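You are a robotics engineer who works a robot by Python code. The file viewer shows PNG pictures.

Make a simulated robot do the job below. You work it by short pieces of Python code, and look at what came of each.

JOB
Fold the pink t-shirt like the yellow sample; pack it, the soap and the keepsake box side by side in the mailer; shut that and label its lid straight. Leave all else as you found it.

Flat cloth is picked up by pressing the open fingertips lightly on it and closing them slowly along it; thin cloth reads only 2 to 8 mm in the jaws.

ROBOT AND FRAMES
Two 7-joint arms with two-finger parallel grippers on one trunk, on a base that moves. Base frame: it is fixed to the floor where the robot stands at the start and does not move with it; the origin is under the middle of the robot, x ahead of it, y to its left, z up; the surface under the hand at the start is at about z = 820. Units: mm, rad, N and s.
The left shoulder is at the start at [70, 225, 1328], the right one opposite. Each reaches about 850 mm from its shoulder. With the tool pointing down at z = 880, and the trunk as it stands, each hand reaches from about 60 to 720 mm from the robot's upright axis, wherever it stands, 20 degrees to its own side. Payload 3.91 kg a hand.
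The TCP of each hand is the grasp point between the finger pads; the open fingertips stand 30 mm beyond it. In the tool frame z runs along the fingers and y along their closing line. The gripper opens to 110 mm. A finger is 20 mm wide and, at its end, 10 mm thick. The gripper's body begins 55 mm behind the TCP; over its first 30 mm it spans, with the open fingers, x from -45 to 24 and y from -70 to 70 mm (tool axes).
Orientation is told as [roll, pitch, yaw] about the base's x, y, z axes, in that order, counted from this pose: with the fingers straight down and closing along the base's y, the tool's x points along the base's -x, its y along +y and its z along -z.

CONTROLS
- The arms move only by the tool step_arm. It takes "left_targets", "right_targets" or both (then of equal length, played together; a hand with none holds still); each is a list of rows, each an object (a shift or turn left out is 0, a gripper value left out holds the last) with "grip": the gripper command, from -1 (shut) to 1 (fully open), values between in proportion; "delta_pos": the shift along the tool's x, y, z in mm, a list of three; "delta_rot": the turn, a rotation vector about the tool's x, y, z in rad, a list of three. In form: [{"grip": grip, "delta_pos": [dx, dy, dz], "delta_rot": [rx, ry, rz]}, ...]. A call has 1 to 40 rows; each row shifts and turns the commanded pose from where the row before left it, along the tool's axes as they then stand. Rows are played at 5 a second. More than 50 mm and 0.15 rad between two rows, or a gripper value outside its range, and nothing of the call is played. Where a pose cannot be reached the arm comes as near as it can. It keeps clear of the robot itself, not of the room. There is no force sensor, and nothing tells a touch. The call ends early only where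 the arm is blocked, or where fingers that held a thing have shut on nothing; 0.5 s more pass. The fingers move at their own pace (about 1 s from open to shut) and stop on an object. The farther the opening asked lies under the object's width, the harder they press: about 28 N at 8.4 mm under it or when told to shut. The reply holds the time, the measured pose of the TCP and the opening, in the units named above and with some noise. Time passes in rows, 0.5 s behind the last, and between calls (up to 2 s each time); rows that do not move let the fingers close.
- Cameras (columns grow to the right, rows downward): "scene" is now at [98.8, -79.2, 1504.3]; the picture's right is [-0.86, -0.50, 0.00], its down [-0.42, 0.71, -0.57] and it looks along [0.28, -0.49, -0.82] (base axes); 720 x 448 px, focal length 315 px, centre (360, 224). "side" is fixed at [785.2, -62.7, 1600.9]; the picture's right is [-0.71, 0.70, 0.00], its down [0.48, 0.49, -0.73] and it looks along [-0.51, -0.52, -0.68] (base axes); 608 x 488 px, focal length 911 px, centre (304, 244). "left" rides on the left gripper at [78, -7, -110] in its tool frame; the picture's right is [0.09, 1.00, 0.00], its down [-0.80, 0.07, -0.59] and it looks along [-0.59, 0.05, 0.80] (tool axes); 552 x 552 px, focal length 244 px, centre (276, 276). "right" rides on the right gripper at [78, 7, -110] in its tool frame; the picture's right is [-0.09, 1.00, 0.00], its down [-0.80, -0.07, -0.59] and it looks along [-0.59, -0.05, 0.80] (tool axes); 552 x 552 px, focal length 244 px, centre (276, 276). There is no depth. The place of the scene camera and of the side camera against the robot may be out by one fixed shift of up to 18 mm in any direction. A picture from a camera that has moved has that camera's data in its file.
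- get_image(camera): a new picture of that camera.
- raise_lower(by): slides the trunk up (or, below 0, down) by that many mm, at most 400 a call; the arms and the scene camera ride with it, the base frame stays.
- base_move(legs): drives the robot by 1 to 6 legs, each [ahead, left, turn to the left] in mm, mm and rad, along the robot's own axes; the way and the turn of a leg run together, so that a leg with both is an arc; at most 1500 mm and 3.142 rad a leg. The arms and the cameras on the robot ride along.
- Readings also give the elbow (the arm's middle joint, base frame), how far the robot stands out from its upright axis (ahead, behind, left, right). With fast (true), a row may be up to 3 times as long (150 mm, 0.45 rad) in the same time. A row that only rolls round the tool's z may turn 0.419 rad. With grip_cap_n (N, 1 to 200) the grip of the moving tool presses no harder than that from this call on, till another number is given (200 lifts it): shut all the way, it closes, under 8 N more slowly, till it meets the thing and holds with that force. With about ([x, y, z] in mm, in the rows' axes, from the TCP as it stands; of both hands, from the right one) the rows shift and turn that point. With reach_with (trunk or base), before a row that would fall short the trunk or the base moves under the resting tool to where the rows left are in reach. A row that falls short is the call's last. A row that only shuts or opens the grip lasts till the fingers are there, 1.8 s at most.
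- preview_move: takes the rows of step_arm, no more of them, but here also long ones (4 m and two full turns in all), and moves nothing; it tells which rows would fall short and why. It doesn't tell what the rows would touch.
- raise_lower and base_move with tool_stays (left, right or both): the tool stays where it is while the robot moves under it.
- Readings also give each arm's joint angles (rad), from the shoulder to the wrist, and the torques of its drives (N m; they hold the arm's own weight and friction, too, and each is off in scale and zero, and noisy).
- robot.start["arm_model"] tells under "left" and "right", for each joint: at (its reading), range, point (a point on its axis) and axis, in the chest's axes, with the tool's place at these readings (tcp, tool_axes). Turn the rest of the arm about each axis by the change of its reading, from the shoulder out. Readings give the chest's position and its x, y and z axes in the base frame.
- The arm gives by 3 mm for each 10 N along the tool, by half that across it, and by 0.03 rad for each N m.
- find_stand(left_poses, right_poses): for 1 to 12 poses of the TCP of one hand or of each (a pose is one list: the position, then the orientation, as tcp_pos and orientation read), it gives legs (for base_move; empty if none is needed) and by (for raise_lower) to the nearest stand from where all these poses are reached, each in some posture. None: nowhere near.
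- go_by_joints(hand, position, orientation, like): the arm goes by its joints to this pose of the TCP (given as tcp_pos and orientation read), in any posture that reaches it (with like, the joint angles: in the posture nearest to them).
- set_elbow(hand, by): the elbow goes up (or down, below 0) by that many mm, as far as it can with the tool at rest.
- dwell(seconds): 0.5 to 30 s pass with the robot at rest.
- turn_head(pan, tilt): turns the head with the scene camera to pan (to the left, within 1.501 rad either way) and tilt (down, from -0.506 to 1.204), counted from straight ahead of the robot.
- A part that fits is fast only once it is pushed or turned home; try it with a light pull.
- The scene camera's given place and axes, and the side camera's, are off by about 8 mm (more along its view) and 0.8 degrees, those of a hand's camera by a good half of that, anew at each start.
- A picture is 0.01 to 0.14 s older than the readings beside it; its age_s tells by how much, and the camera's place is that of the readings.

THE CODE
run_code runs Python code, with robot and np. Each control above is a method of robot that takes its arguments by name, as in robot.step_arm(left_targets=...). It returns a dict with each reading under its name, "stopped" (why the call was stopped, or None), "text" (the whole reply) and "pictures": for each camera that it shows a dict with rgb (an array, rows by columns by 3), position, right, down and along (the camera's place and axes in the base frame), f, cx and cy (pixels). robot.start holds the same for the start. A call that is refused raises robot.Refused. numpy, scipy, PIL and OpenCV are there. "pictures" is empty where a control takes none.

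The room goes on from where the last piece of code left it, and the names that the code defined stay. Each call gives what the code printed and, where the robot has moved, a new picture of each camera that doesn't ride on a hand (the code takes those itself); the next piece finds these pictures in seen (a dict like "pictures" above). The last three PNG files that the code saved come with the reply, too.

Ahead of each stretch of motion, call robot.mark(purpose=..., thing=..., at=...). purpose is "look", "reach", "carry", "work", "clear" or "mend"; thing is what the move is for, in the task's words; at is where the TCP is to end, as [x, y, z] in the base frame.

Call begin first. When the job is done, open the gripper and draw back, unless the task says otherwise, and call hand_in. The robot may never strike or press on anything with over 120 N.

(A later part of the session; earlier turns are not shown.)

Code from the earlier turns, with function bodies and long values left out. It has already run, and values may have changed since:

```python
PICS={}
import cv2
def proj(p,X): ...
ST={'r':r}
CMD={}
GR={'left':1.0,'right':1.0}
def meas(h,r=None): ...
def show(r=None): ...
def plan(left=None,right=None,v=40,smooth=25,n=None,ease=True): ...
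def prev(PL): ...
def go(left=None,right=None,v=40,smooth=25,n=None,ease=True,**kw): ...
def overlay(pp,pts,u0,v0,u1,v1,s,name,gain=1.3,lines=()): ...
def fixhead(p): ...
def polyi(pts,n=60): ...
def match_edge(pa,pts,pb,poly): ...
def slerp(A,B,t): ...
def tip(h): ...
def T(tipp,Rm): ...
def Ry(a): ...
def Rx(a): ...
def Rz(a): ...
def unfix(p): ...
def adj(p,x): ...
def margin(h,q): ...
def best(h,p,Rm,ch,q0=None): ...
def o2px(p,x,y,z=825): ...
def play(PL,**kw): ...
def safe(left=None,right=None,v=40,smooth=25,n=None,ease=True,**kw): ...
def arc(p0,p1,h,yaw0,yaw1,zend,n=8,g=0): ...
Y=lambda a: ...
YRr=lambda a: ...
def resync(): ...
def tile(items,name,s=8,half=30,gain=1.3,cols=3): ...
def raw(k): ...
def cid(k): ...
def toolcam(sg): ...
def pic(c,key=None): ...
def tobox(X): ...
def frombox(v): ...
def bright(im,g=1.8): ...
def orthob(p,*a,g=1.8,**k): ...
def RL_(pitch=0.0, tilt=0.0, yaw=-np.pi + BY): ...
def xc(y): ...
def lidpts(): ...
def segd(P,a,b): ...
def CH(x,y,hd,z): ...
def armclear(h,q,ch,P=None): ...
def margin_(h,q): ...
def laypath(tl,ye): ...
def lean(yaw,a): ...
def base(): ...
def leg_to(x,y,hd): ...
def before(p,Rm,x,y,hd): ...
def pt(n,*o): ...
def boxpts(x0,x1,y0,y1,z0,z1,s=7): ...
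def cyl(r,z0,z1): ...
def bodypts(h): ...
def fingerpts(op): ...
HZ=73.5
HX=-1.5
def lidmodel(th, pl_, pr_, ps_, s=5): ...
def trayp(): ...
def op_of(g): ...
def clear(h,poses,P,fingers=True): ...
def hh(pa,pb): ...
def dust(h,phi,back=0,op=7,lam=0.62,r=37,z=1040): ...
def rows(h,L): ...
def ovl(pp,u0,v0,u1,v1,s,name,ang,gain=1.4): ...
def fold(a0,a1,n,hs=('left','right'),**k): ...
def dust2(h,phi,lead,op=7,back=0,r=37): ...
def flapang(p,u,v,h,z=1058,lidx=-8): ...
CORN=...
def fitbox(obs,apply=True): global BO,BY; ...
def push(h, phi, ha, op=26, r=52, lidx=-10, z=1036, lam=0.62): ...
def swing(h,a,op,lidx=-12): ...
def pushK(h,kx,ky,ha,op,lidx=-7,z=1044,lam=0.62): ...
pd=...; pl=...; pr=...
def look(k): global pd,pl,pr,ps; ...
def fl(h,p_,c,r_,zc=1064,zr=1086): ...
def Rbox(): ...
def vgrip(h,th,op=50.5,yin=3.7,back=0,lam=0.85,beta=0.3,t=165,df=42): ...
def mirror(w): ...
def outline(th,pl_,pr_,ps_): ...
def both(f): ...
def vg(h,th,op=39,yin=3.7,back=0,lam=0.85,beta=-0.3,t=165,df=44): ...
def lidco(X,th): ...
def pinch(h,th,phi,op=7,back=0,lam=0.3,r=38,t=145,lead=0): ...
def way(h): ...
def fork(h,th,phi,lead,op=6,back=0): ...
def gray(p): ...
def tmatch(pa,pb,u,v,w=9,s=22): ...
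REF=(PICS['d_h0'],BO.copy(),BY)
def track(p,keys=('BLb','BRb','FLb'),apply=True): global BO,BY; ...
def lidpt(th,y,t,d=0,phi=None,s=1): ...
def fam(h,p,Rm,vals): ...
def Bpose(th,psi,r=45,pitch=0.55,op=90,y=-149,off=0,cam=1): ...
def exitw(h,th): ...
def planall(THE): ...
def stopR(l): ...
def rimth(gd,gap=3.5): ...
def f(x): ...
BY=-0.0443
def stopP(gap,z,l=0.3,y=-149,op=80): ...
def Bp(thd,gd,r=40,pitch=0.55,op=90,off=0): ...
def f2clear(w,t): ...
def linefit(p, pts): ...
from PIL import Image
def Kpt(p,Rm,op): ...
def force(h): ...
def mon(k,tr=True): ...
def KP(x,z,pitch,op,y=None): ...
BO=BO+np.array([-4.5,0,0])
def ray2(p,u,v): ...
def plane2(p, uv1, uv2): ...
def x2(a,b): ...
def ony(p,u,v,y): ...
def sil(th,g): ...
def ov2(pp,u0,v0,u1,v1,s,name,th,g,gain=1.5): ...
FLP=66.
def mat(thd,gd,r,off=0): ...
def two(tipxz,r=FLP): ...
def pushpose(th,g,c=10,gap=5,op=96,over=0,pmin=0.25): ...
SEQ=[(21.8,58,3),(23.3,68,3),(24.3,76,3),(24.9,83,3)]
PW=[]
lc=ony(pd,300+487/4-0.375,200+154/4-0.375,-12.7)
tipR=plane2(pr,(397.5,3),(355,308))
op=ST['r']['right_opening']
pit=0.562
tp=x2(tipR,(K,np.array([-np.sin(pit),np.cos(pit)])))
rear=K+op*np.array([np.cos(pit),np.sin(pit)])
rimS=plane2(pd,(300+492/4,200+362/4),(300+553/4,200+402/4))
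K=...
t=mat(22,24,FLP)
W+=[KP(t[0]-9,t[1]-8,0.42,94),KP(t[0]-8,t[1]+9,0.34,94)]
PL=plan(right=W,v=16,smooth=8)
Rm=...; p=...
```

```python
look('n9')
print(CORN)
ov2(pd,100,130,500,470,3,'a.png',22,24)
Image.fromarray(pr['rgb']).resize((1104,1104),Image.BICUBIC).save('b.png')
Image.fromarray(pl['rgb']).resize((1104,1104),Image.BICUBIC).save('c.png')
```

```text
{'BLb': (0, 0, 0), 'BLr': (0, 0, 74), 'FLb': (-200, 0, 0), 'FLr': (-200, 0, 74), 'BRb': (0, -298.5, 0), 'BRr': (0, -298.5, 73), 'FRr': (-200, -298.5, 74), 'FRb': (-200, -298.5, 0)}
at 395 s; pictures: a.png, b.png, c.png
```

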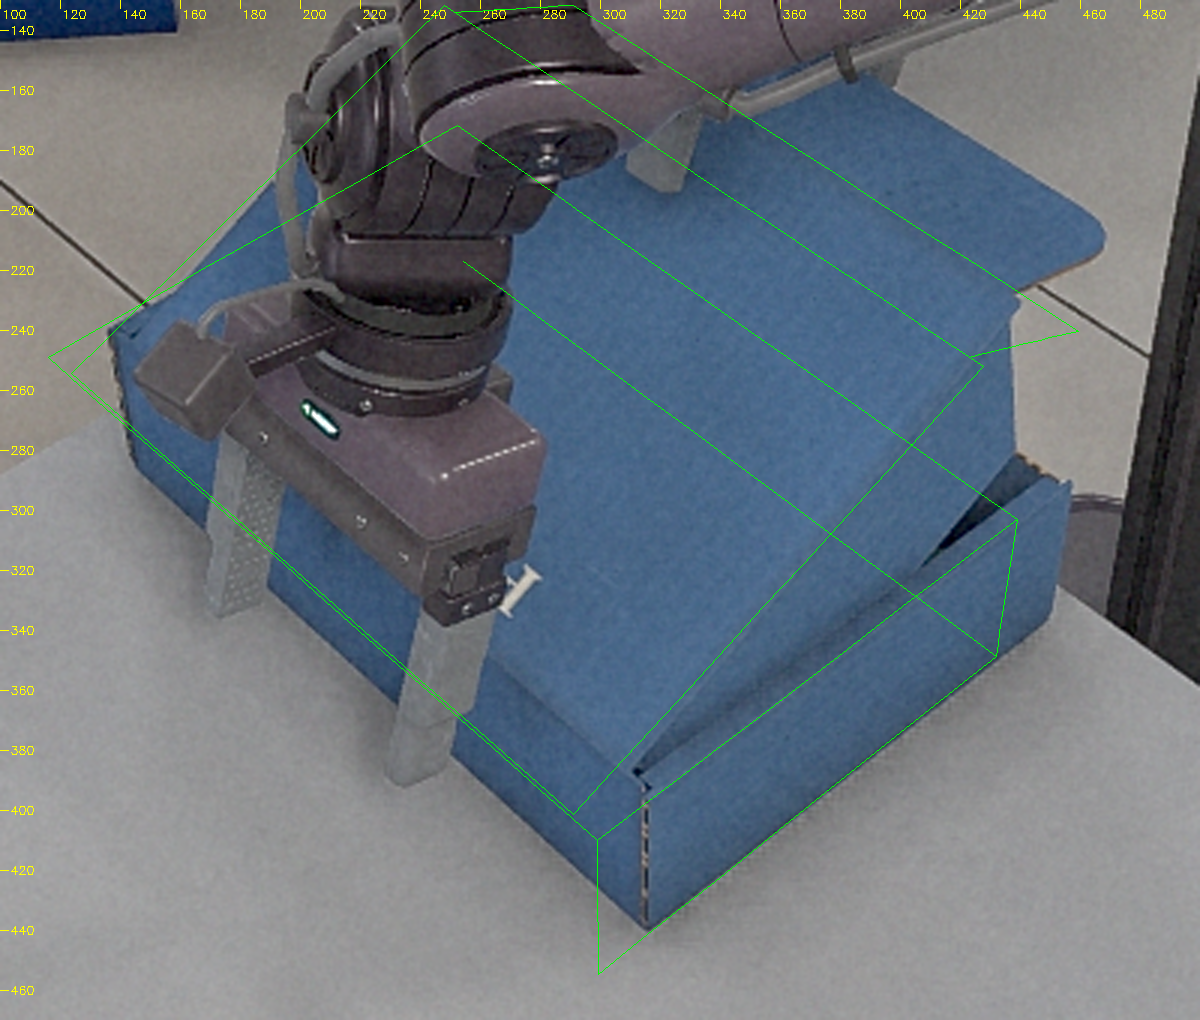

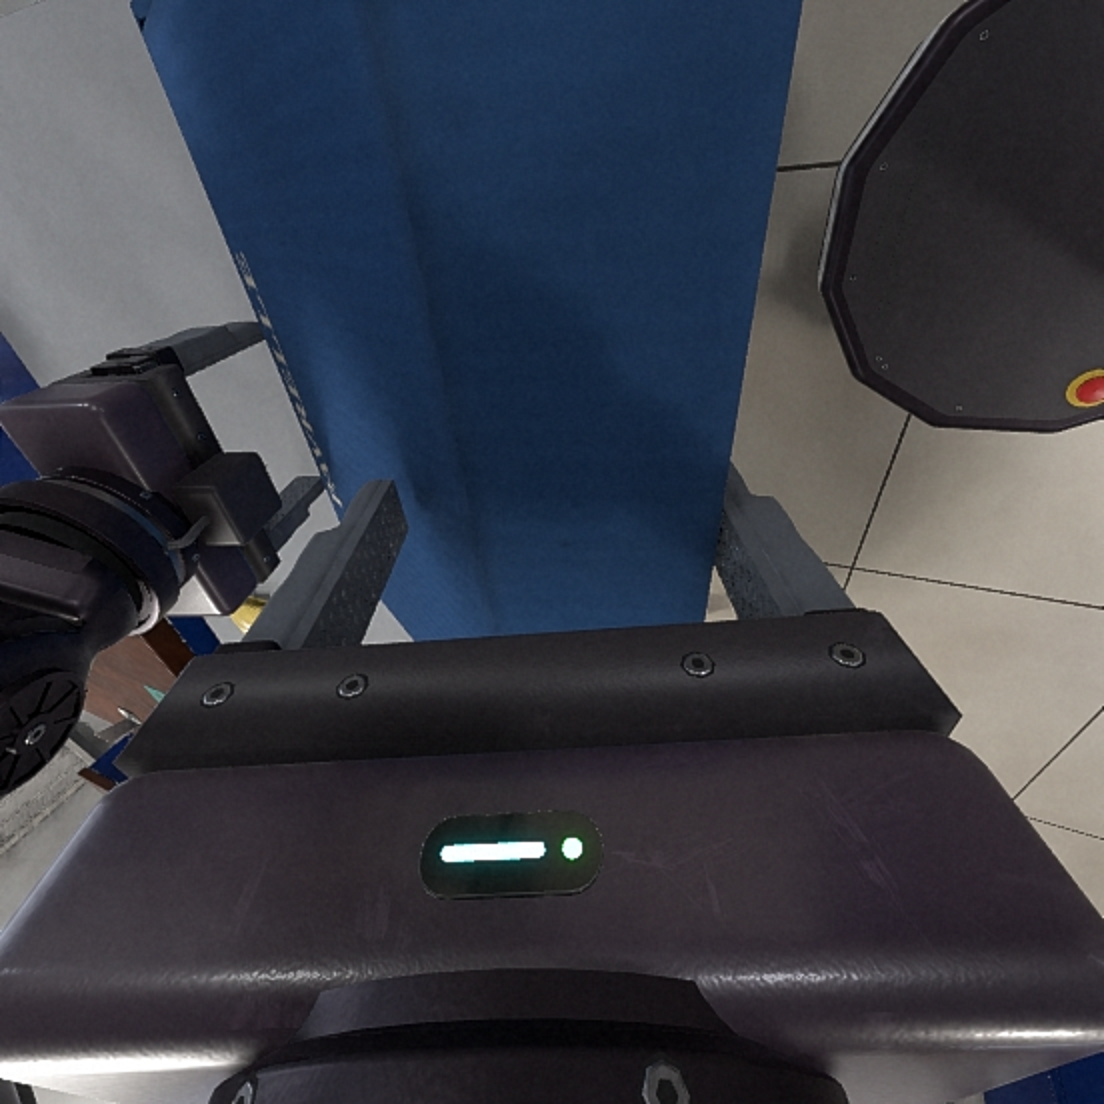

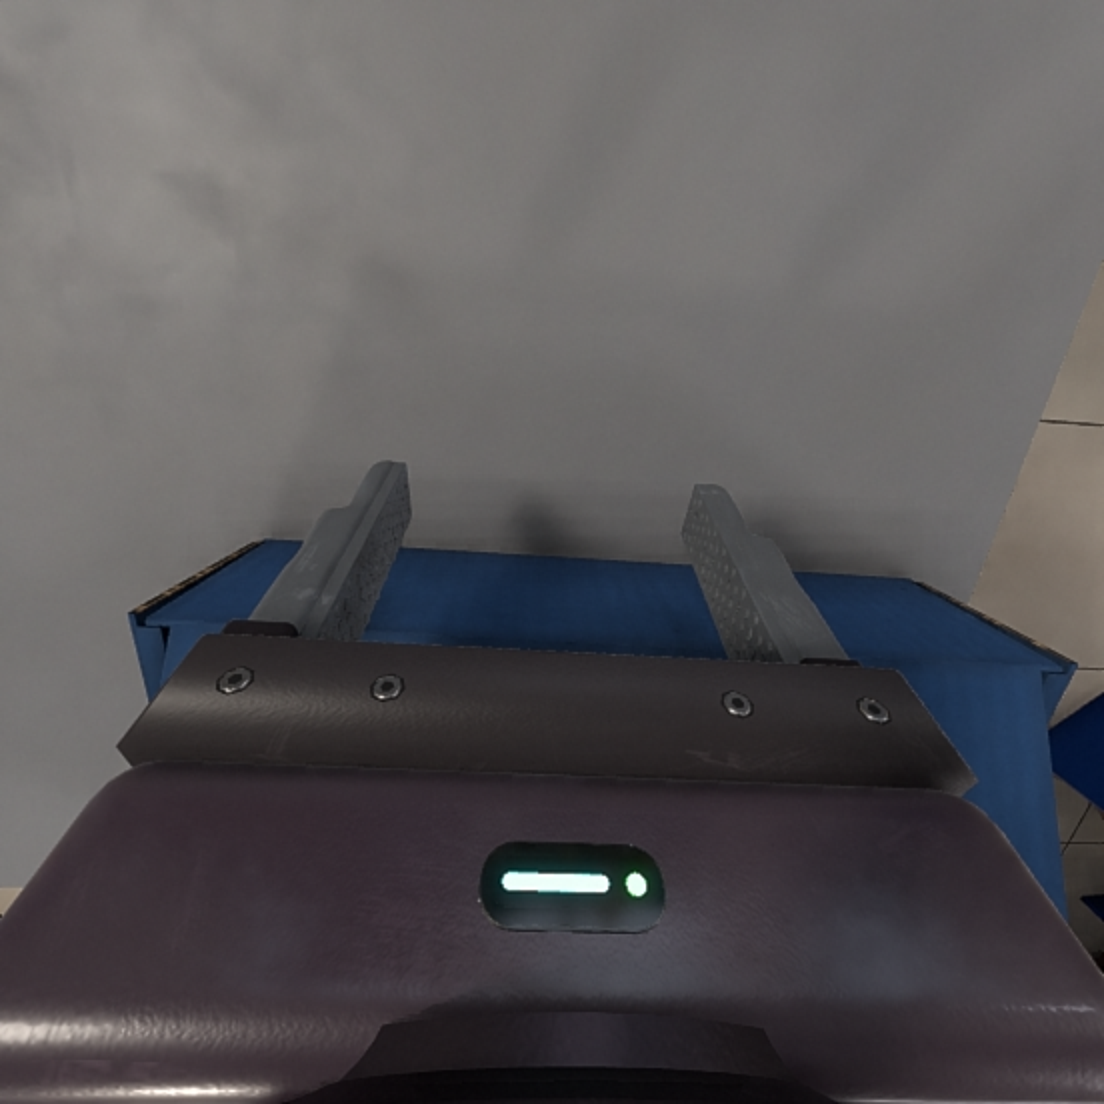

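```python
def track(p,keys=('BLb','BRb','FLb'),apply=True,s=22):
    p0,B0,Y0=REF; obs=[]
    for k in keys:
        uv=proj(p0,B0+Rz(Y0)@np.array(CORN[k],float)); u,v=int(round(uv[0])),int(round(uv[1]))
        g=np.round(np.array(proj(p,frombox(CORN[k])))-uv).astype(int); w=9
        A=cv2.resize(gray(p0)[v-w:v+w+1,u-w:u+w+1],None,fx=4,fy=4,interpolation=cv2.INTER_CUBIC)
        B=cv2.resize(gray(p)[v+g[1]-w-s:v+g[1]+w+s+1,u+g[0]-w-s:u+g[0]+w+s+1],None,fx=4,fy=4,interpolation=cv2.INTER_CUBIC)
        R=cv2.matchTemplate(B,A,cv2.TM_CCOEFF_NORMED); _,m,_,l=cv2.minMaxLoc(R); d=np.array([l[0]/4-s,l[1]/4-s])+g
        print(k,d,round(m,2),end='; ')
        if m>0.8: obs.append((p,k,*(uv+d)))
    if len(obs)>=2: fitbox(obs,apply)
Bstop=np.array([418.8,-428.3,821.5]); Ystop=-0.030
BO=BO+[-22,0,0]; track(pd,s=10)
lc=ony(pd,100+1021/3-0.33,130+302/3-0.33,-12.7); print('lid corner',lc,np.degrees(np.arctan2(lc[2]-HZ,HX-lc[0])),np.hypot(lc[2]-HZ,HX-lc[0]))
tipR=plane2(pr,(799/2,20/2),(707/2,600/2)); tipS=plane2(pd,(100+880/3,130+88/3),(100+1075/3,130+205/3))
tp=x2(tipR,tipS); print('tip',tp,two(tp))
p,Rm=meas('right'); op=ST['r']['right_opening']; K=Kpt(p,Rm,op)[[0,2]]; pit=0.391
print('K',K,'tip rel pad (normal, along)',(tp-K)@[np.cos(pit),np.sin(pit)],(tp-K)@[-np.sin(pit),np.cos(pit)])
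rear=K+op*np.array([np.cos(pit),np.sin(pit)]); print('rear',rear,np.degrees(np.arctan2(rear[1]-1.5-HZ,HX-rear[0])))
print(CMD['right'][0],CMD['left'][0],GR)
```

```text
BLb [ 14.75 -17.  ] 0.98; BRb [ 18.25 -14.5 ] 0.99; FLb [ 13.75 -12.25] 0.99; [ 397.26 -428.47   -0.03] [ 0.  -0.1  0.1  0.1 -0.1  0. ]
lid corner [-177.76  -12.7   167.59] 28.094465925318115 199.7975168276366
tip [-242.02  152.72] (np.float64(27.844633611832926), np.float64(12.003521828692786))
K [-230.13  121.39] tip rel pad (normal, along) 0.9537035081403292 33.49630632639958
rear [-143.41  157.14] 30.062359684744266
[ 194.1 -570.1  988.5] [ 421.73 -553.51  900.66] {'left': 0.6363636363636365, 'right': 0.709090909090909}
at 395 s; pictures: none, as the robot has not moved
```

```python
Bn,Yn=BO.copy(),BY
BO=np.array([419.44,-428.25,821.5]); BY=-0.0325
p5d,p5r=PICS['d_n5'],PICS['r_n5']
lc=ony(p5d,300+538/4-0.375,200+323/4-0.375,-12.7); print('lid corner',lc,np.degrees(np.arctan2(lc[2]-HZ,HX-lc[0])),np.hypot(lc[2]-HZ,HX-lc[0]))
tipR=plane2(p5r,(200+(1510-800)*3/8,100),(200+(1362-800)*3/8,100+497*3/8)); tipS=plane2(p5d,(300+288/4,200),(300+600/4,200+212/4))
tp=x2(tipR,tipS); print('tip',tp,two(tp),'psi from corner',np.degrees(np.arctan2(lc[2]-tp[1],lc[0]-tp[0]))+np.degrees(np.arctan2(lc[2]-HZ,HX-lc[0])))
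BO=np.array([418.75,-428.25,821.5]); BY=-0.0321
lc=np.array([-193.61,128.22]); tp=np.array([-259.25,118.61]); print('free n6',np.degrees(np.arctan2(lc[1]-tp[1],lc[0]-tp[0]))+np.degrees(np.arctan2(lc[1]-HZ,HX-lc[0])))
lc=np.array([-177.76,167.59]); tp=np.array([-242.02,152.72]); print('now',np.degrees(np.arctan2(lc[1]-tp[1],lc[0]-tp[0]))+np.degrees(np.arctan2(lc[1]-HZ,HX-lc[0])))
BO,BY=Bn,Yn
```

```text
lid corner [-201.26  -12.7    96.7 ] 6.625428915211443 201.1078942372158
tip [-262.2    77.49] (np.float64(6.751903226593708), np.float64(17.09598297680409)) psi from corner 24.12137331219865
free n6 24.228097656469913
now 41.123034755880944
at 395 s; pictures: none, as the robot has not moved
```

```python
print(list(PICS.keys()))
p8=PICS['r_n8']
im=np.clip(p8['rgb'][150:330,330:450].astype(float)*2.0,0,255).astype(np.uint8)
Image.fromarray(im).resize((720,1080),Image.BICUBIC).save('a.png')
Bn,Yn=BO.copy(),BY
BO=np.array([421.04,-427.66,821.5]); BY=-0.0262
o,w=ray2(p8,384,219); print(o+w*(73.2-o[2])/w[2])
o,w=ray2(p8,379,245); print(o+w*(-202.4-o[0])/w[0])
BO,BY=Bn,Yn
```

```text
['l0', 'r0', 's0', 'side0', 's1', 'l1', 's2', 'r1', 's3', 'l2', 'r2', 'l3', 's4', 'l4', 'r4', 's5', 'l5', 'r5', 's6', 'l6', 'r6', 'r6b', 's6b', 'r7', 's7', 'r8', 's8', 's9', 'l9', 'r9', 's10', 'l10', 'r10', 's11', 'r11', 'l11', 's12', 'l12', 's13', 'l13', 'r13', 's14', 's15', 'l15', 'r15', 's16', 's17', 's18', 'r18', 'l18', 'l19', 's19', 'l20', 's20', 's21', 'l21', 'r21', 's22', 'l22', 'r22', 'l23', 'r23', 's24', 'l24', 'r24', 's25', 'l25', 's26', 's27', 'l27', 'r27', 's28', 'l28', 'r28', 's29', 'l29', 'r29', 'side1', 'l30', 'r30', 's31', 'l31', 'r31', 'side2', 's_a', 'd_a', 'l_a', 'r_a', 's_b', 'd_b', 'l_b', 'r_b', 'pre_s', 'pre_d', 's_c', 'd_c', 'l_c', 'r_c', 's_k', 'd_k', 'r_k', 'r_k2', 's_f',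 'd_f', 'l_f', 'r_f', 's_f2', 'd_f2', 'l_f2', 'r_f2', 's_f3', 'd_f3', 'l_f3', 'r_f3', 's_f4', 'd_f4', 'l_f4', 'r_f4', 's_f5', 'd_f5', 'l_f5', 'r_f5', 's_f6', 'd_f6', 'l_f6', 'r_f6', 's_f7', 'd_f7', 'l_f7', 'r_f7', 's_g0', 'd_g0', 'l_g0', 'r_g0', 's_g1', 'd_g1', 'l_g1', 'r_g1', 's_g2', 'd_g2', 'l_g2', 'r_g2', 's_h0', 'd_h0', 'l_h0', 'r_h0', 's_h1', 'd_h1', 'l_h1', 'r_h1', 's_h2', 'd_h2', 'l_h2', 'r_h2', 's_h3', 'd_h3', 'l_h3', 'r_h3', 's_h4', 'd_h4', 'l_h4', 'r_h4', 's_h5', 'd_h5', 'l_h5', 'r_h5', 's_h6', 'd_h6', 'l_h6', 'r_h6', 's_h7', 'd_h7', 'l_h7', 'r_h7', 's_h8', 'd_h8', 'l_h8', 'r_h8', 's_i0', 'd_i0', 'l_i0', 'r_i0', 's_i1', 'd_i1', 'l_i1', 'r_i1', 's_i2', 'd_i2', 'l_i2', 'r_i2', 's_n0', 'd_n0', 'l_n0', 'r_n0', 's_n1', 'd_n1', 'l_n1', 'r_n1', 's_n2', 'd_n2', 'l_n2', 'r_n2', 's_n3', 'd_n3', 'l_n3', 'r_n3', 's_n4', 'd_n4', 'l_n4', 'r_n4', 's_n5', 'd_n5', 'l_n5', 'r_n5', 's_n6', 'd_n6', 'l_n6', 'r_n6', 's_n7', 'd_n7', 'l_n7', 'r_n7', 's_n8', 'd_n8', 'l_n8', 'r_n8', 's_n9', 'd_n9', 'l_n9', 'r_n9']
[-202.07 -161.23   73.2 ]
[-202.4  -145.07   76.35]
at 395 s; pictures: a.png
```

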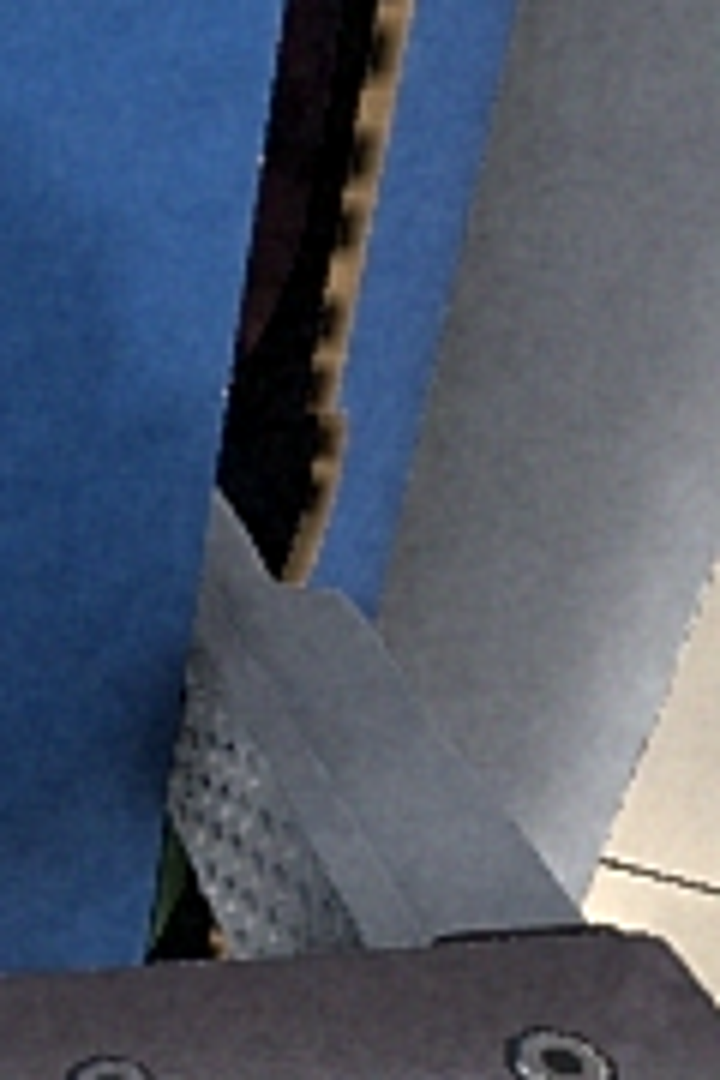

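```python
OP=86
print(CMD['left'][0], 'old stop in old frame: gap check')
Bn,Yn=BO.copy(),BY
BO=np.array([418.9,-428.3,821.5]); BY=-0.033
for g in (0,1,2): print(g,np.round(stopP(g,872,0.3,-125,90)[0],1))
BO,BY=Bn,Yn
for l,y in [(0.2,-140),(0.2,-130),(0.15,-135),(0.25,-145)]:
    SP=stopP(0.8,872,l,y,90); PLl=plan(left=[SP],n=4); print(l,y,np.round(SP[0],1),end=' '); prev(PLl)
SP=stopP(0.8,872,0.2,-135,90)
FOLD=[(26,22,.2,-.5),(24.5,32,.22,-1.5),(23.5,42,.28,-2.5),(23,52,.35,-3.5),(22.5,62,.41,-4),(22.2,72,.45,-4.5),(22,80,.47,-4.5),(21,83,.47,-4.5),(19,86,.47,-4.5),(16.5,88,.47,-4.5)]
for t,g,p,o in FOLD:
    K=mat(t,g,50,o); rear=K+OP*np.array([np.cos(p),np.sin(p)])
    print(t,g,np.round(K,1),'tip',np.round(mat(t,g,66),1),'rear gap',round(rear[1]-(HZ+1.4+(HX+2-rear[0])*np.tan(np.radians(t))),1),hh([SP],[KP(*K,p,OP)]))
```

```text
[ 421.73 -553.51  900.66] old stop in old frame: gap check
0 [ 423.6 -553.5  900.7]
1 [ 424.6 -553.6  900.7]
2 [ 425.6 -553.6  900.7]
0.2 -140 [ 402.3 -568.7  901.4] 4 rows: every row is in reach
0.2 -130 [ 402.6 -558.7  901.4] 4 rows: every row is in reach
0.15 -135 [ 402.6 -563.7  901.7] 4 rows: every row is in reach
0.25 -145 [ 402.  -573.7  901.1] 4 rows: every row is in reach
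26 22 [-227.   142.7] tip [-242.   137.2] rear gap 15.1 [52]
24.5 32 [-224.9  129.4] tip [-239.2  122.2] rear gap 8.8 [54]
23.5 42 [-220.3  118.5] tip [-233.9  109.7] rear gap 7.3 [57]
23 52 [-213.7  110.5] tip [-226.3  100. ] rear gap 8.4 [59]
22.5 62 [-206.4  104.2] tip [-217.5   92. ] rear gap 10.6 [59]
22.2 72 [-198.2  100.1] tip [-207.4   86.3] rear gap 13.2 [56]
22 80 [-191.5   98.3] tip [-198.8   83.3] rear gap 15.7 [52]
21 83 [-190.2   94.8] tip [-196.6   79.5] rear gap 15.1 [52]
19 86 [-190.    88.2] tip [-195.6   72.5] rear gap 13.1 [53]
16.5 88 [-190.9   79.9] tip [-195.9   64.1] rear gap 10.0 [56]
at 395 s; pictures: scene, side
```

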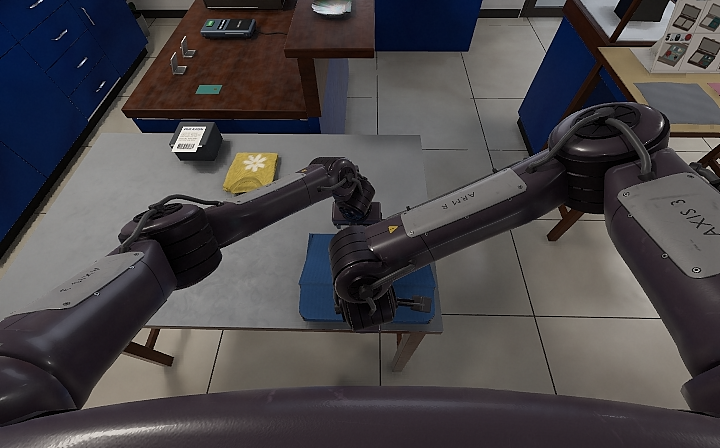

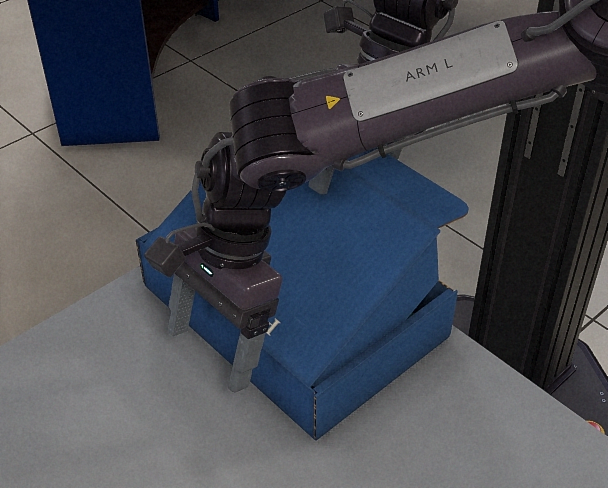

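```python
SP=stopP(-0.8,872,0.17,-140,90)
W=[KP(-239,122,0.38,94),KP(-254,160,0.27,90),KP(-240,165,0.2,OP),KP(*mat(28,13,51,3),0.17,OP)]
PL=plan(left=[SP],right=W,v=18,smooth=8)
print(len(PL['right']),hh(PL['left'],PL['right']))
for p,Rm,g in PL['right']: print(np.round(Kpt(p,Rm,op_of(g)),1),round(op_of(g)))
robot.mark(purpose='mend',thing="mailer's tuck flap",at=[float(x) for x in W[-1][0]])
play(PL); show()
mon('n10')
ov2(pd,260,130,500,450,4,'b.png',28,13)
ov2(pr,100,0,450,330,3,'c.png',28,13)
```

```text
6 [77, 79, 79, 71, 58, 51]
[-237.7 -148.8  124.1] 94
[-245.9 -148.8  139.2] 92
[-251.8 -148.8  155.8] 90
[-246.1 -148.8  162.8] 88
[-234.7 -148.8  162.6] 86
[-227.9 -148.8  159.6] 86
t 396.2 stopped None | base [-156.7, -559.4, -0.018] chest z 1414.1
left [ 402.  -569.   902.1] [0.003, 0.175, 3.107] open 89.4 err [ 1.2 -0.3  0.5] elbow [166.0, -353.0, 1247.0] q [0.96, 0.03, -1.33, 0.76, -1.03, -0.63, -1.14]
right [ 201.6 -570.4 1018.6] [-0.169, 0.002, 1.539] open 85.7 err [-0.1  0.3  0.6] elbow [207.0, -827.0, 1393.0] q [1.52, 0.18, -1.99, 1.9, -1.21, -0.35, 1.72]
BLb [ 15. -17.] 0.97; BRb [ 18.5  -14.25] 0.99; FLb [ 13.5 -12. ] 0.99; [ 397.3  -428.26   -0.03] [-0.1  0.1 -0.1 -0.   0.2 -0.1]
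K [-228.  -148.8  160.3] Kcmd [-227.8 -149.   159.7] FR [ 0.6 -1.8 -2. ] FL [-8.4  1.9 -2.5] BO [ 397.3 -428.3  821.5] -0.0339
at 396 s; pictures: scene, side, a.png, b.png, c.png
```

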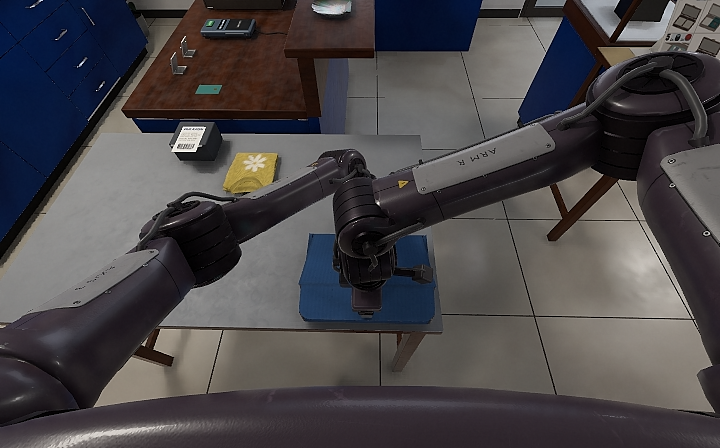

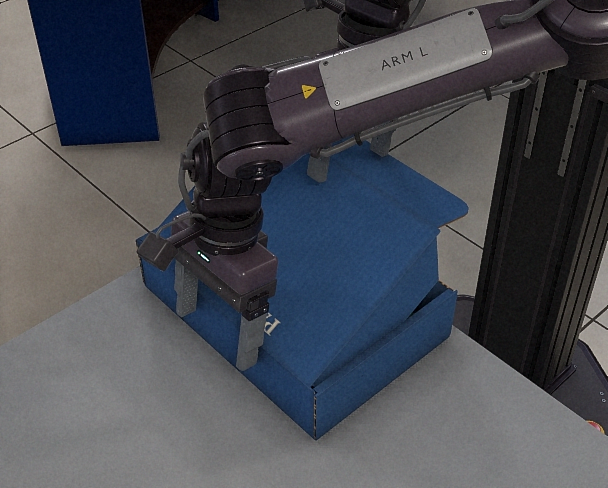

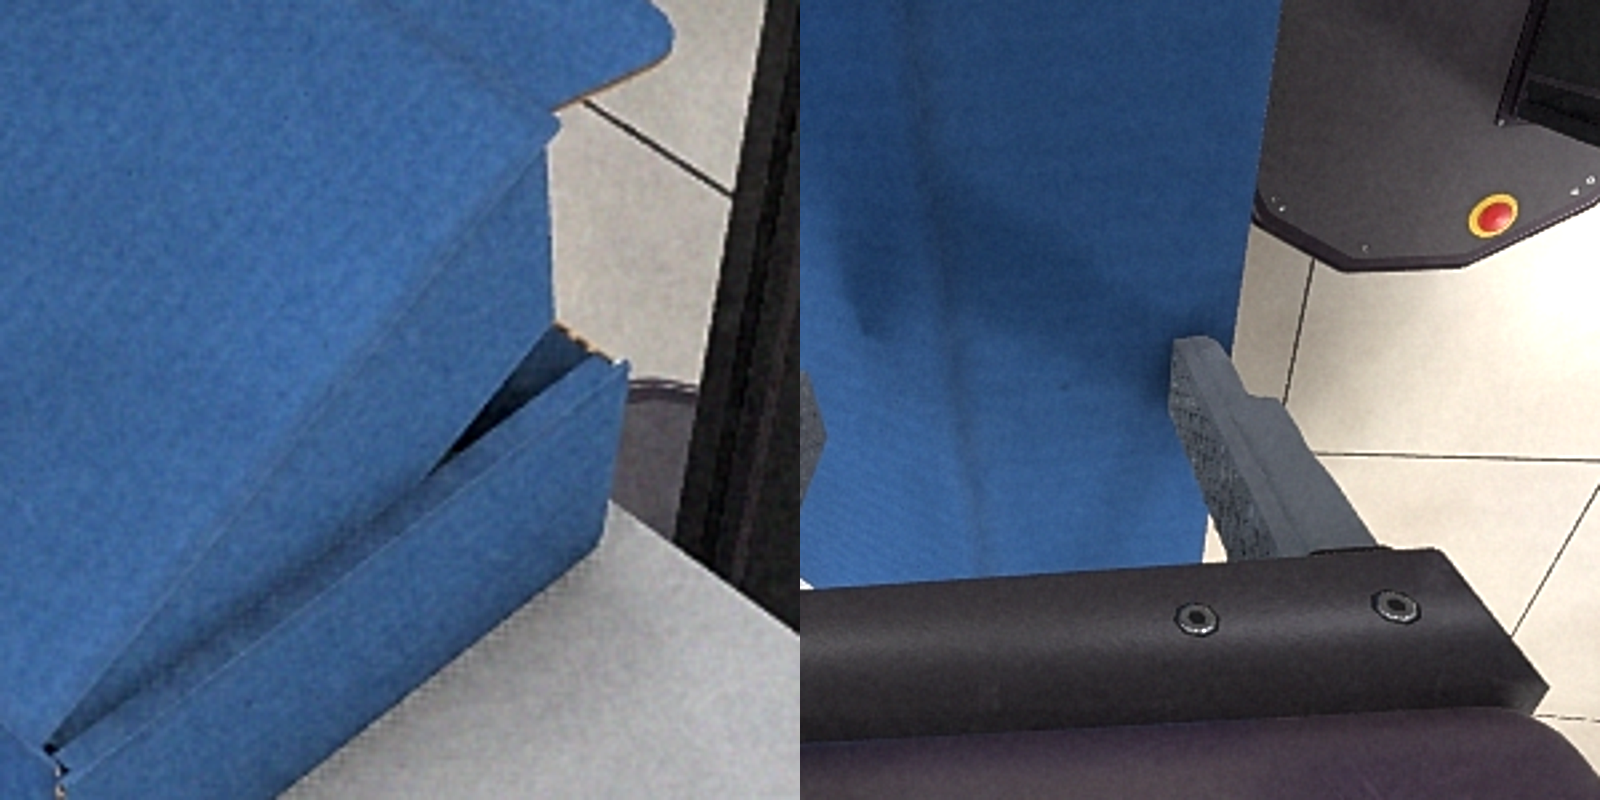

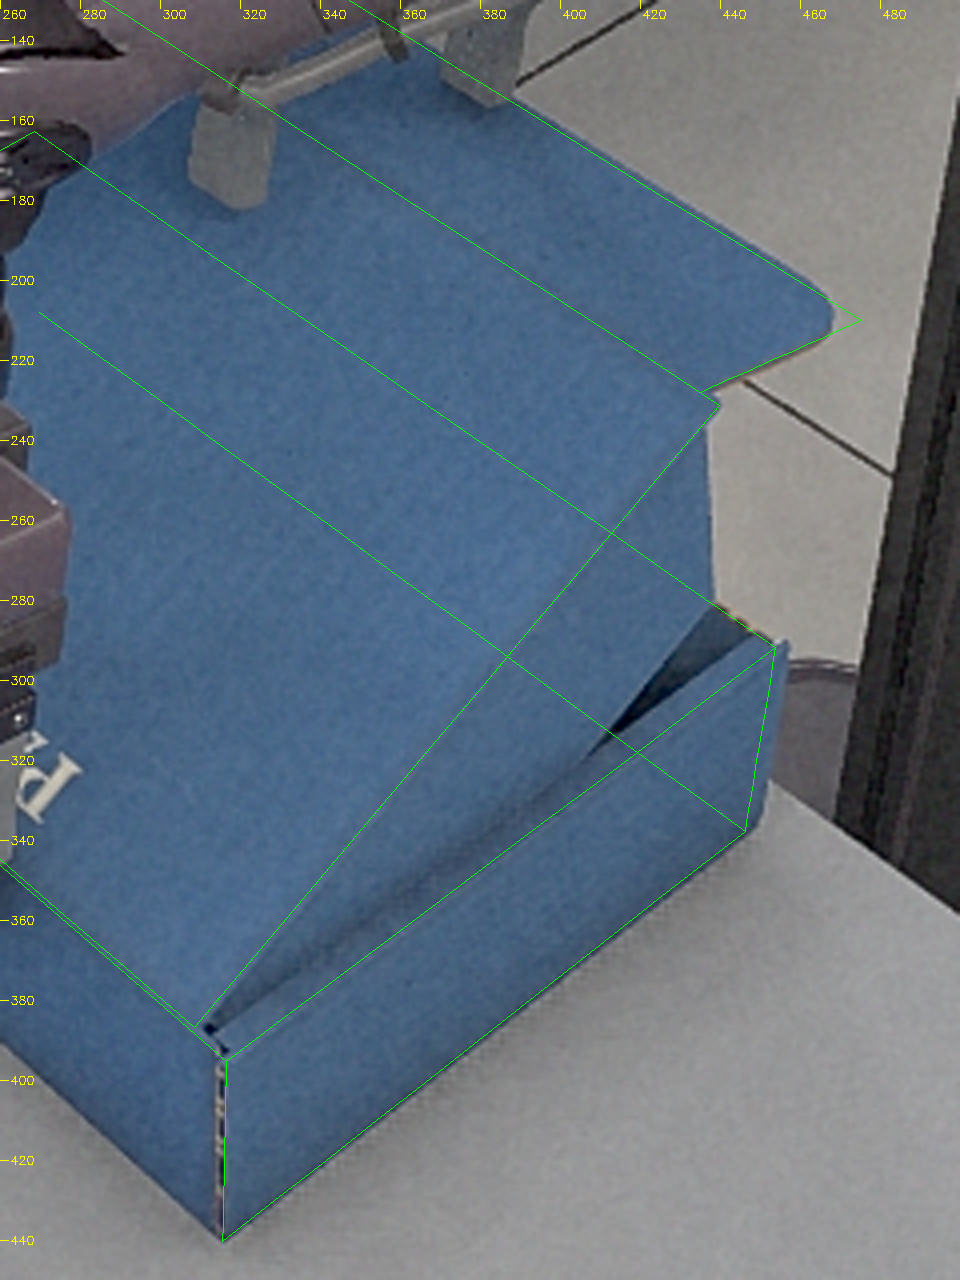

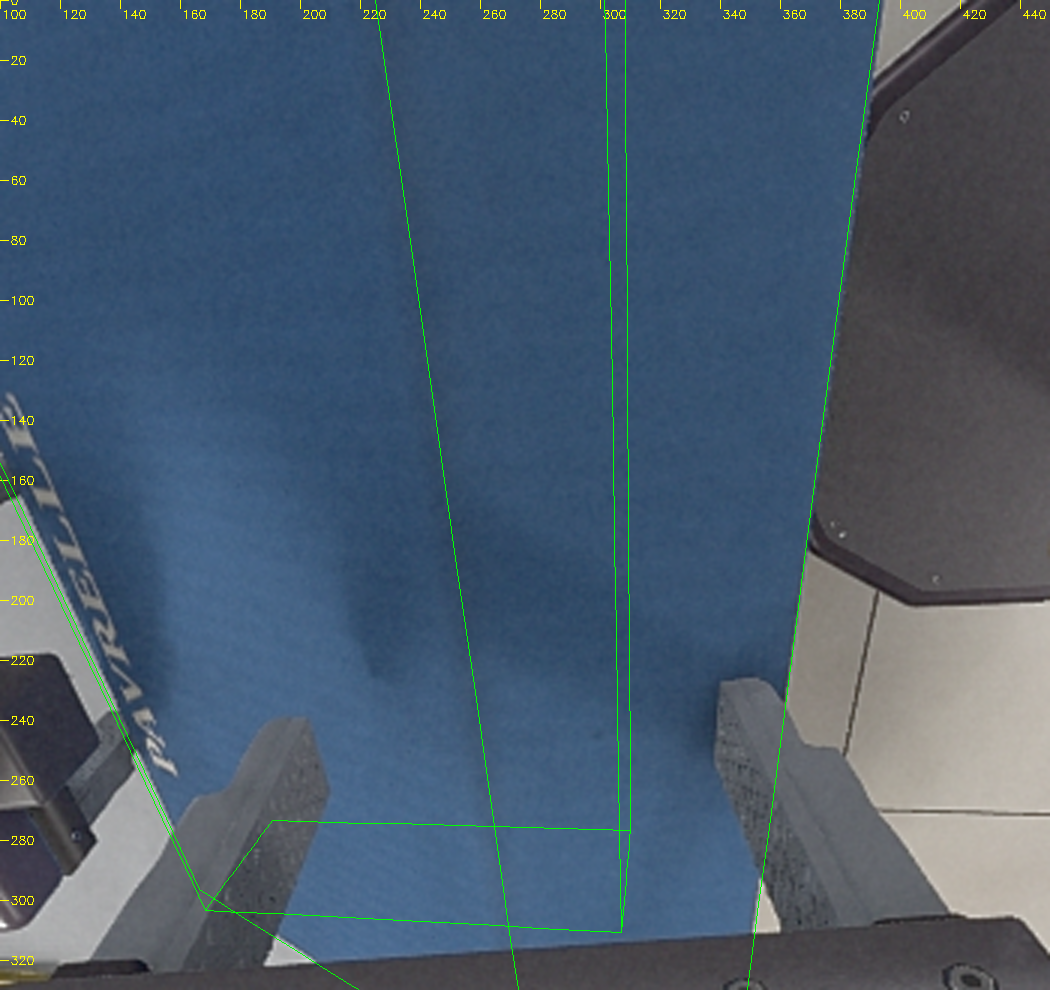

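```python
FOLD=[(27.3,15,.15,0),(26,22,.15,-.5),(24.3,35,.2,-1.5)]
W=[KP(*mat(t,g,51,o),p,OP) for t,g,p,o in FOLD]
print(hh([CMD['left']]*3,W))
robot.mark(purpose='work',thing="mailer's tuck flap",at=[float(x) for x in W[-1][0]])
go(right=W,v=11,smooth=6)
mon('n11')
ov2(pd,260,130,500,450,4,'b.png',24.3,35)
ov2(pr,100,0,450,330,3,'c.png',24.3,35)
```

```text
[50, 52, 56]
t 397.8 stopped None | base [-156.8, -559.4, -0.018] chest z 1414.1
left [ 402.2 -569.1  902.1] [0.003, 0.175, 3.107] open 89.4 err [ 1.4 -0.4  0.5] elbow [167.0, -353.0, 1247.0] q [0.96, 0.03, -1.33, 0.76, -1.03, -0.63, -1.14]
right [ 203.7 -570.1  985.5] [-0.197, 0.004, 1.539] open 86.0 err [-0.3  0.5  0.1] elbow [205.0, -820.0, 1372.0] q [1.46, 0.15, -2.05, 1.84, -1.14, -0.43, 1.68]
BLb [ 14.5  -16.25] 0.97; BRb [ 17.5 -13. ] 0.99; FLb [ 13.   -12.25] 0.99; [ 397.97 -427.85   -0.03] [ 0.2 -0.  -0.3 -0.3  0.   0.2]
K [-226.3 -148.   126.2] Kcmd [-225.9 -148.2  126. ] FR [ 2.1 -3.2 -0.1] FL [-9.7  2.6 -2.7] BO [ 398.  -427.8  821.5] -0.0295
at 398 s; pictures: scene, side, a.png, b.png, c.png
```

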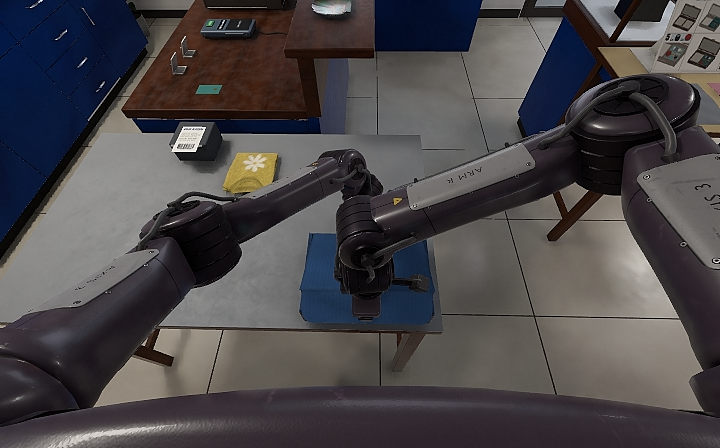

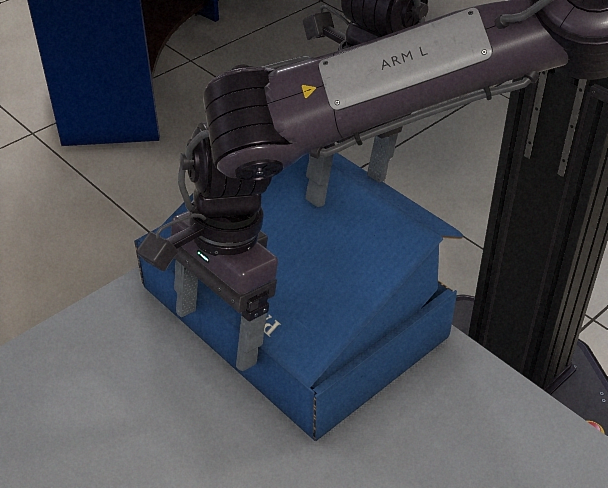

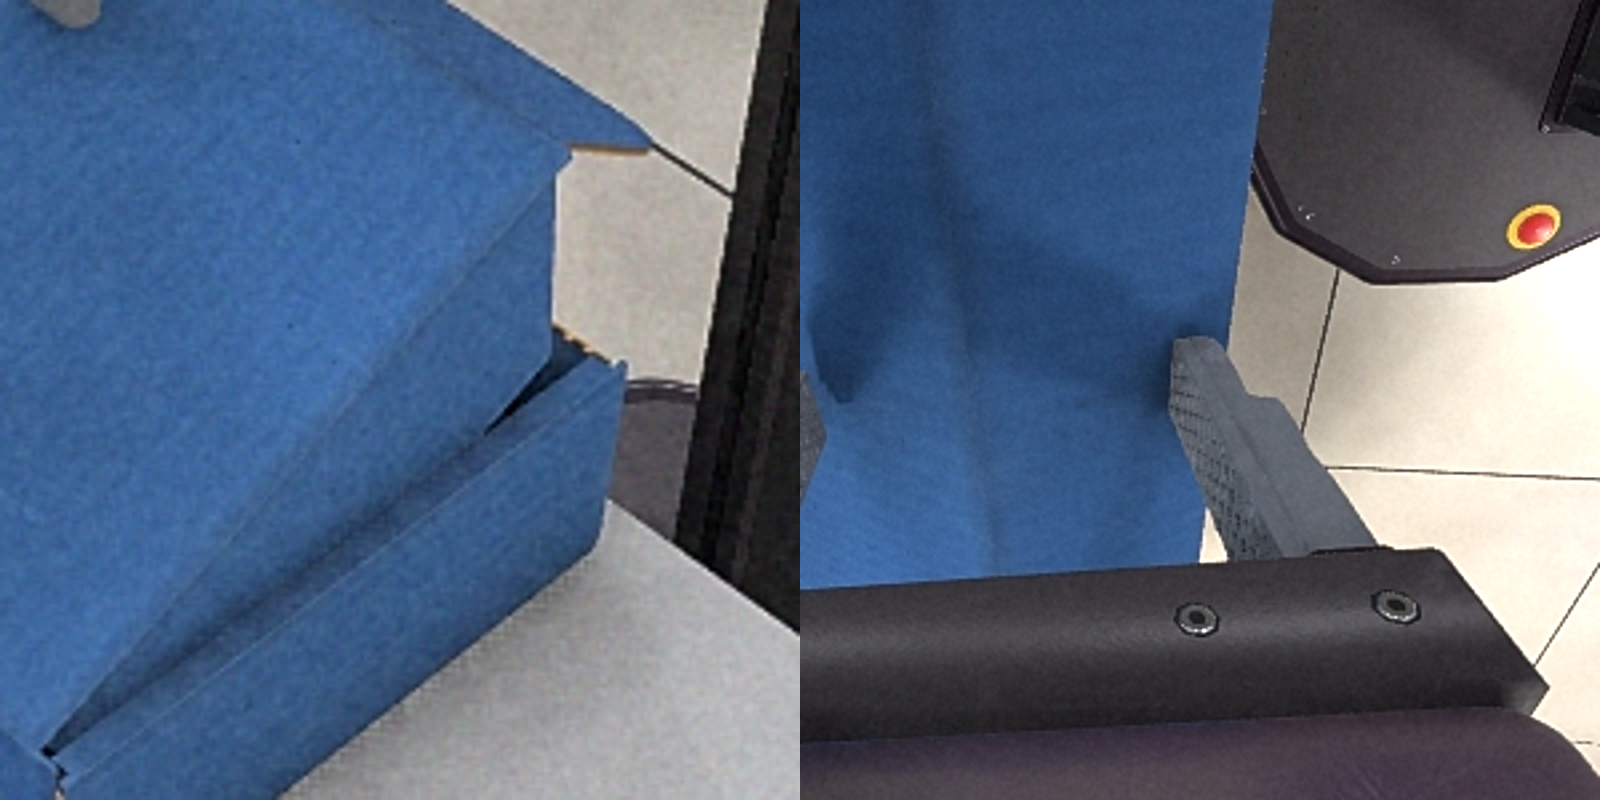

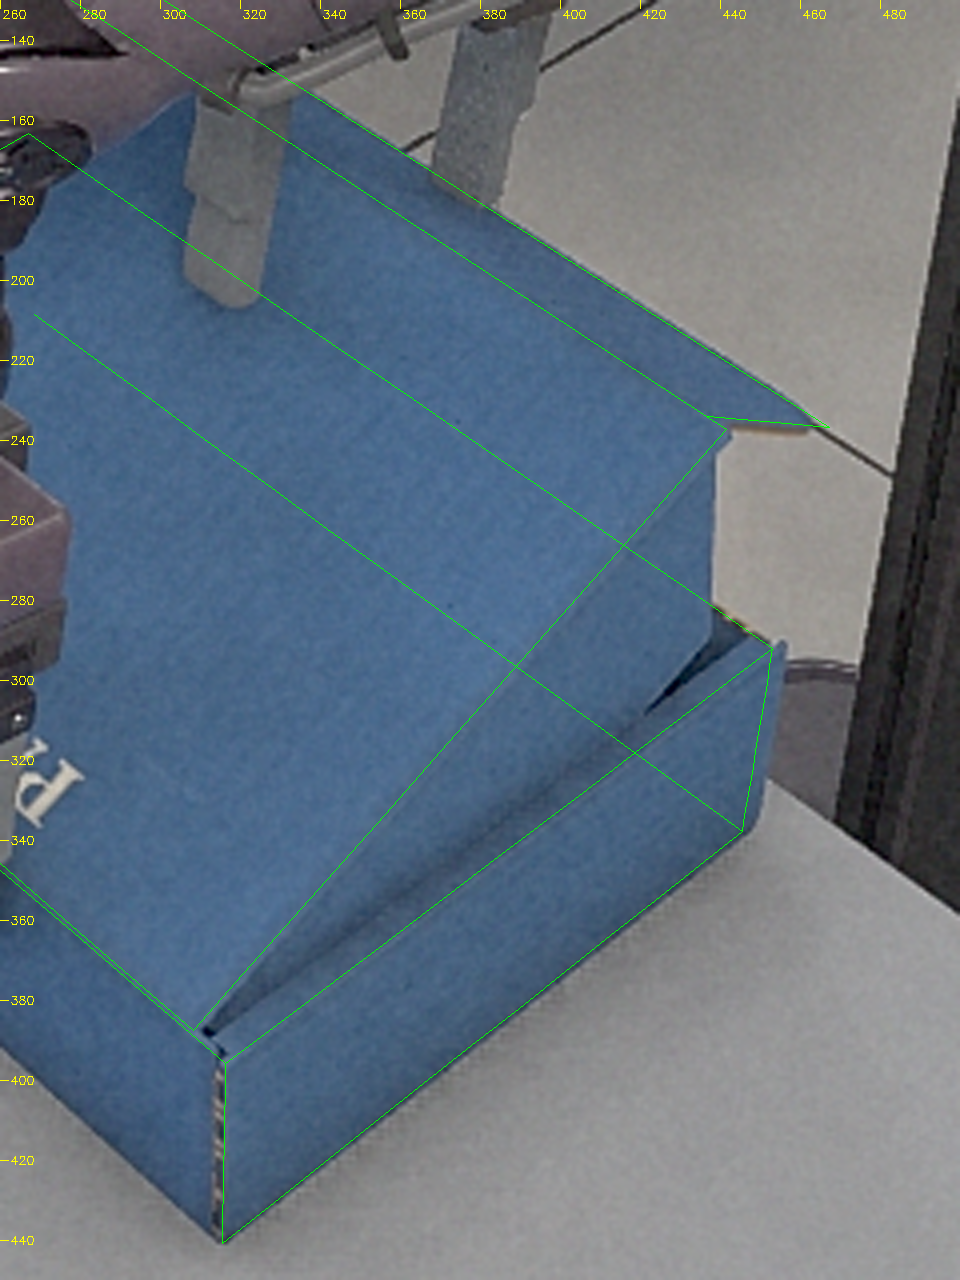

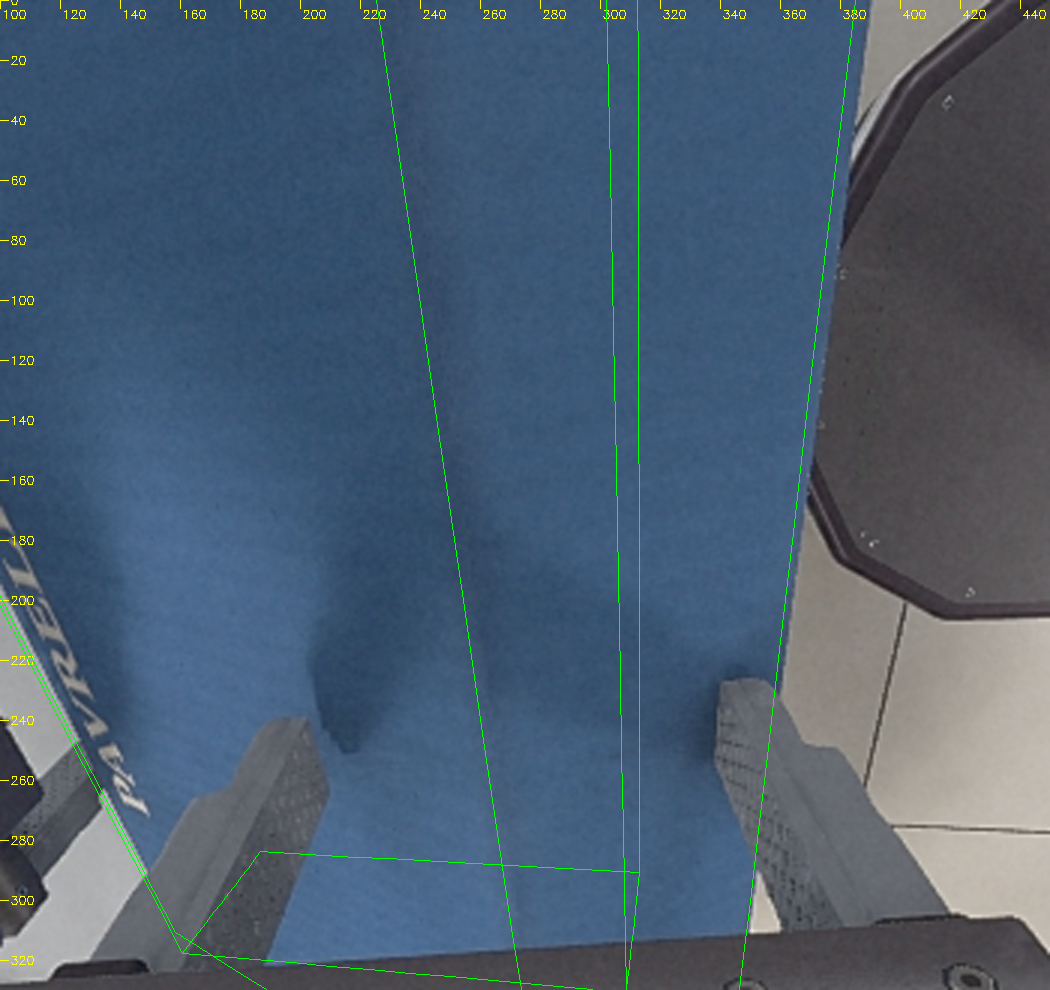

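```python
FOLD=[(23.5,44,.25,-2),(23,53,.31,-2.5),(22.6,63,.36,-3),(22.3,73,.40,-3.5),(22,83,.42,-3.5)]
W=[KP(*mat(t,g,50.5,o),p,OP) for t,g,p,o in FOLD]
print(hh([CMD['left']]*5,W))
for t,g,p,o in FOLD:
    K=mat(t,g,50.5,o); rear=K+OP*np.array([np.cos(p),np.sin(p)]); print(np.round(K,1),np.round(mat(t,g,66),1),round(rear[1]-(HZ+1.4+(HX+2-rear[0])*np.tan(np.radians(t))),1))
robot.mark(purpose='work',thing="mailer's tuck flap",at=[float(x) for x in W[-1][0]])
go(right=W,v=11,smooth=6)
mon('n12')
ov2(pd,260,130,500,450,4,'b.png',22,83)
ov2(pr,100,0,450,330,3,'c.png',22,83)
```

```text
[56, 58, 56, 53, 48]
[-219.8  117.3] [-232.4  107.9] 4.1
[-214.1  110.2] [-225.4   99.3] 5.2
[-206.6  104.2] [-216.3   91.8] 6.9
[-198.3  100.1] [-206.2   86.3] 9.6
[-190.    97.7] [-195.3   82.7] 12.6
t 399.9 stopped None | base [-156.7, -559.4, -0.018] chest z 1414.1
left [ 403.1 -568.7  902.3] [0.003, 0.176, 3.108] open 89.4 err [ 2.3 -0.   0.7] elbow [167.0, -353.0, 1247.0] q [0.97, 0.03, -1.33, 0.76, -1.03, -0.63, -1.14]
right [ 229.6 -571.3  964.3] [-0.41, 0.002, 1.543] open 86.4 err [-1.1  0.5  0.2] elbow [205.0, -803.0, 1363.0] q [1.44, 0.09, -2.15, 1.79, -1.07, -0.66, 1.7]
BLb [ 14.5  -15.75] 0.97; BRb [ 16.25 -12.25] 0.99; FLb [ 12.25 -11.5 ] 0.99; [ 398.83 -427.44   -0.03] [-0.1  0.2 -0.  -0.1  0.2 -0.2]
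K [-193.  -148.3   98.1] Kcmd [-191.5 -148.7   97.6] FR [ 6.6 -3.   0.5] FL [-15.7  -0.2  -3.8] BO [ 398.8 -427.4  821.5] -0.0264
at 400 s; pictures: scene, side, a.png, b.png, c.png
```

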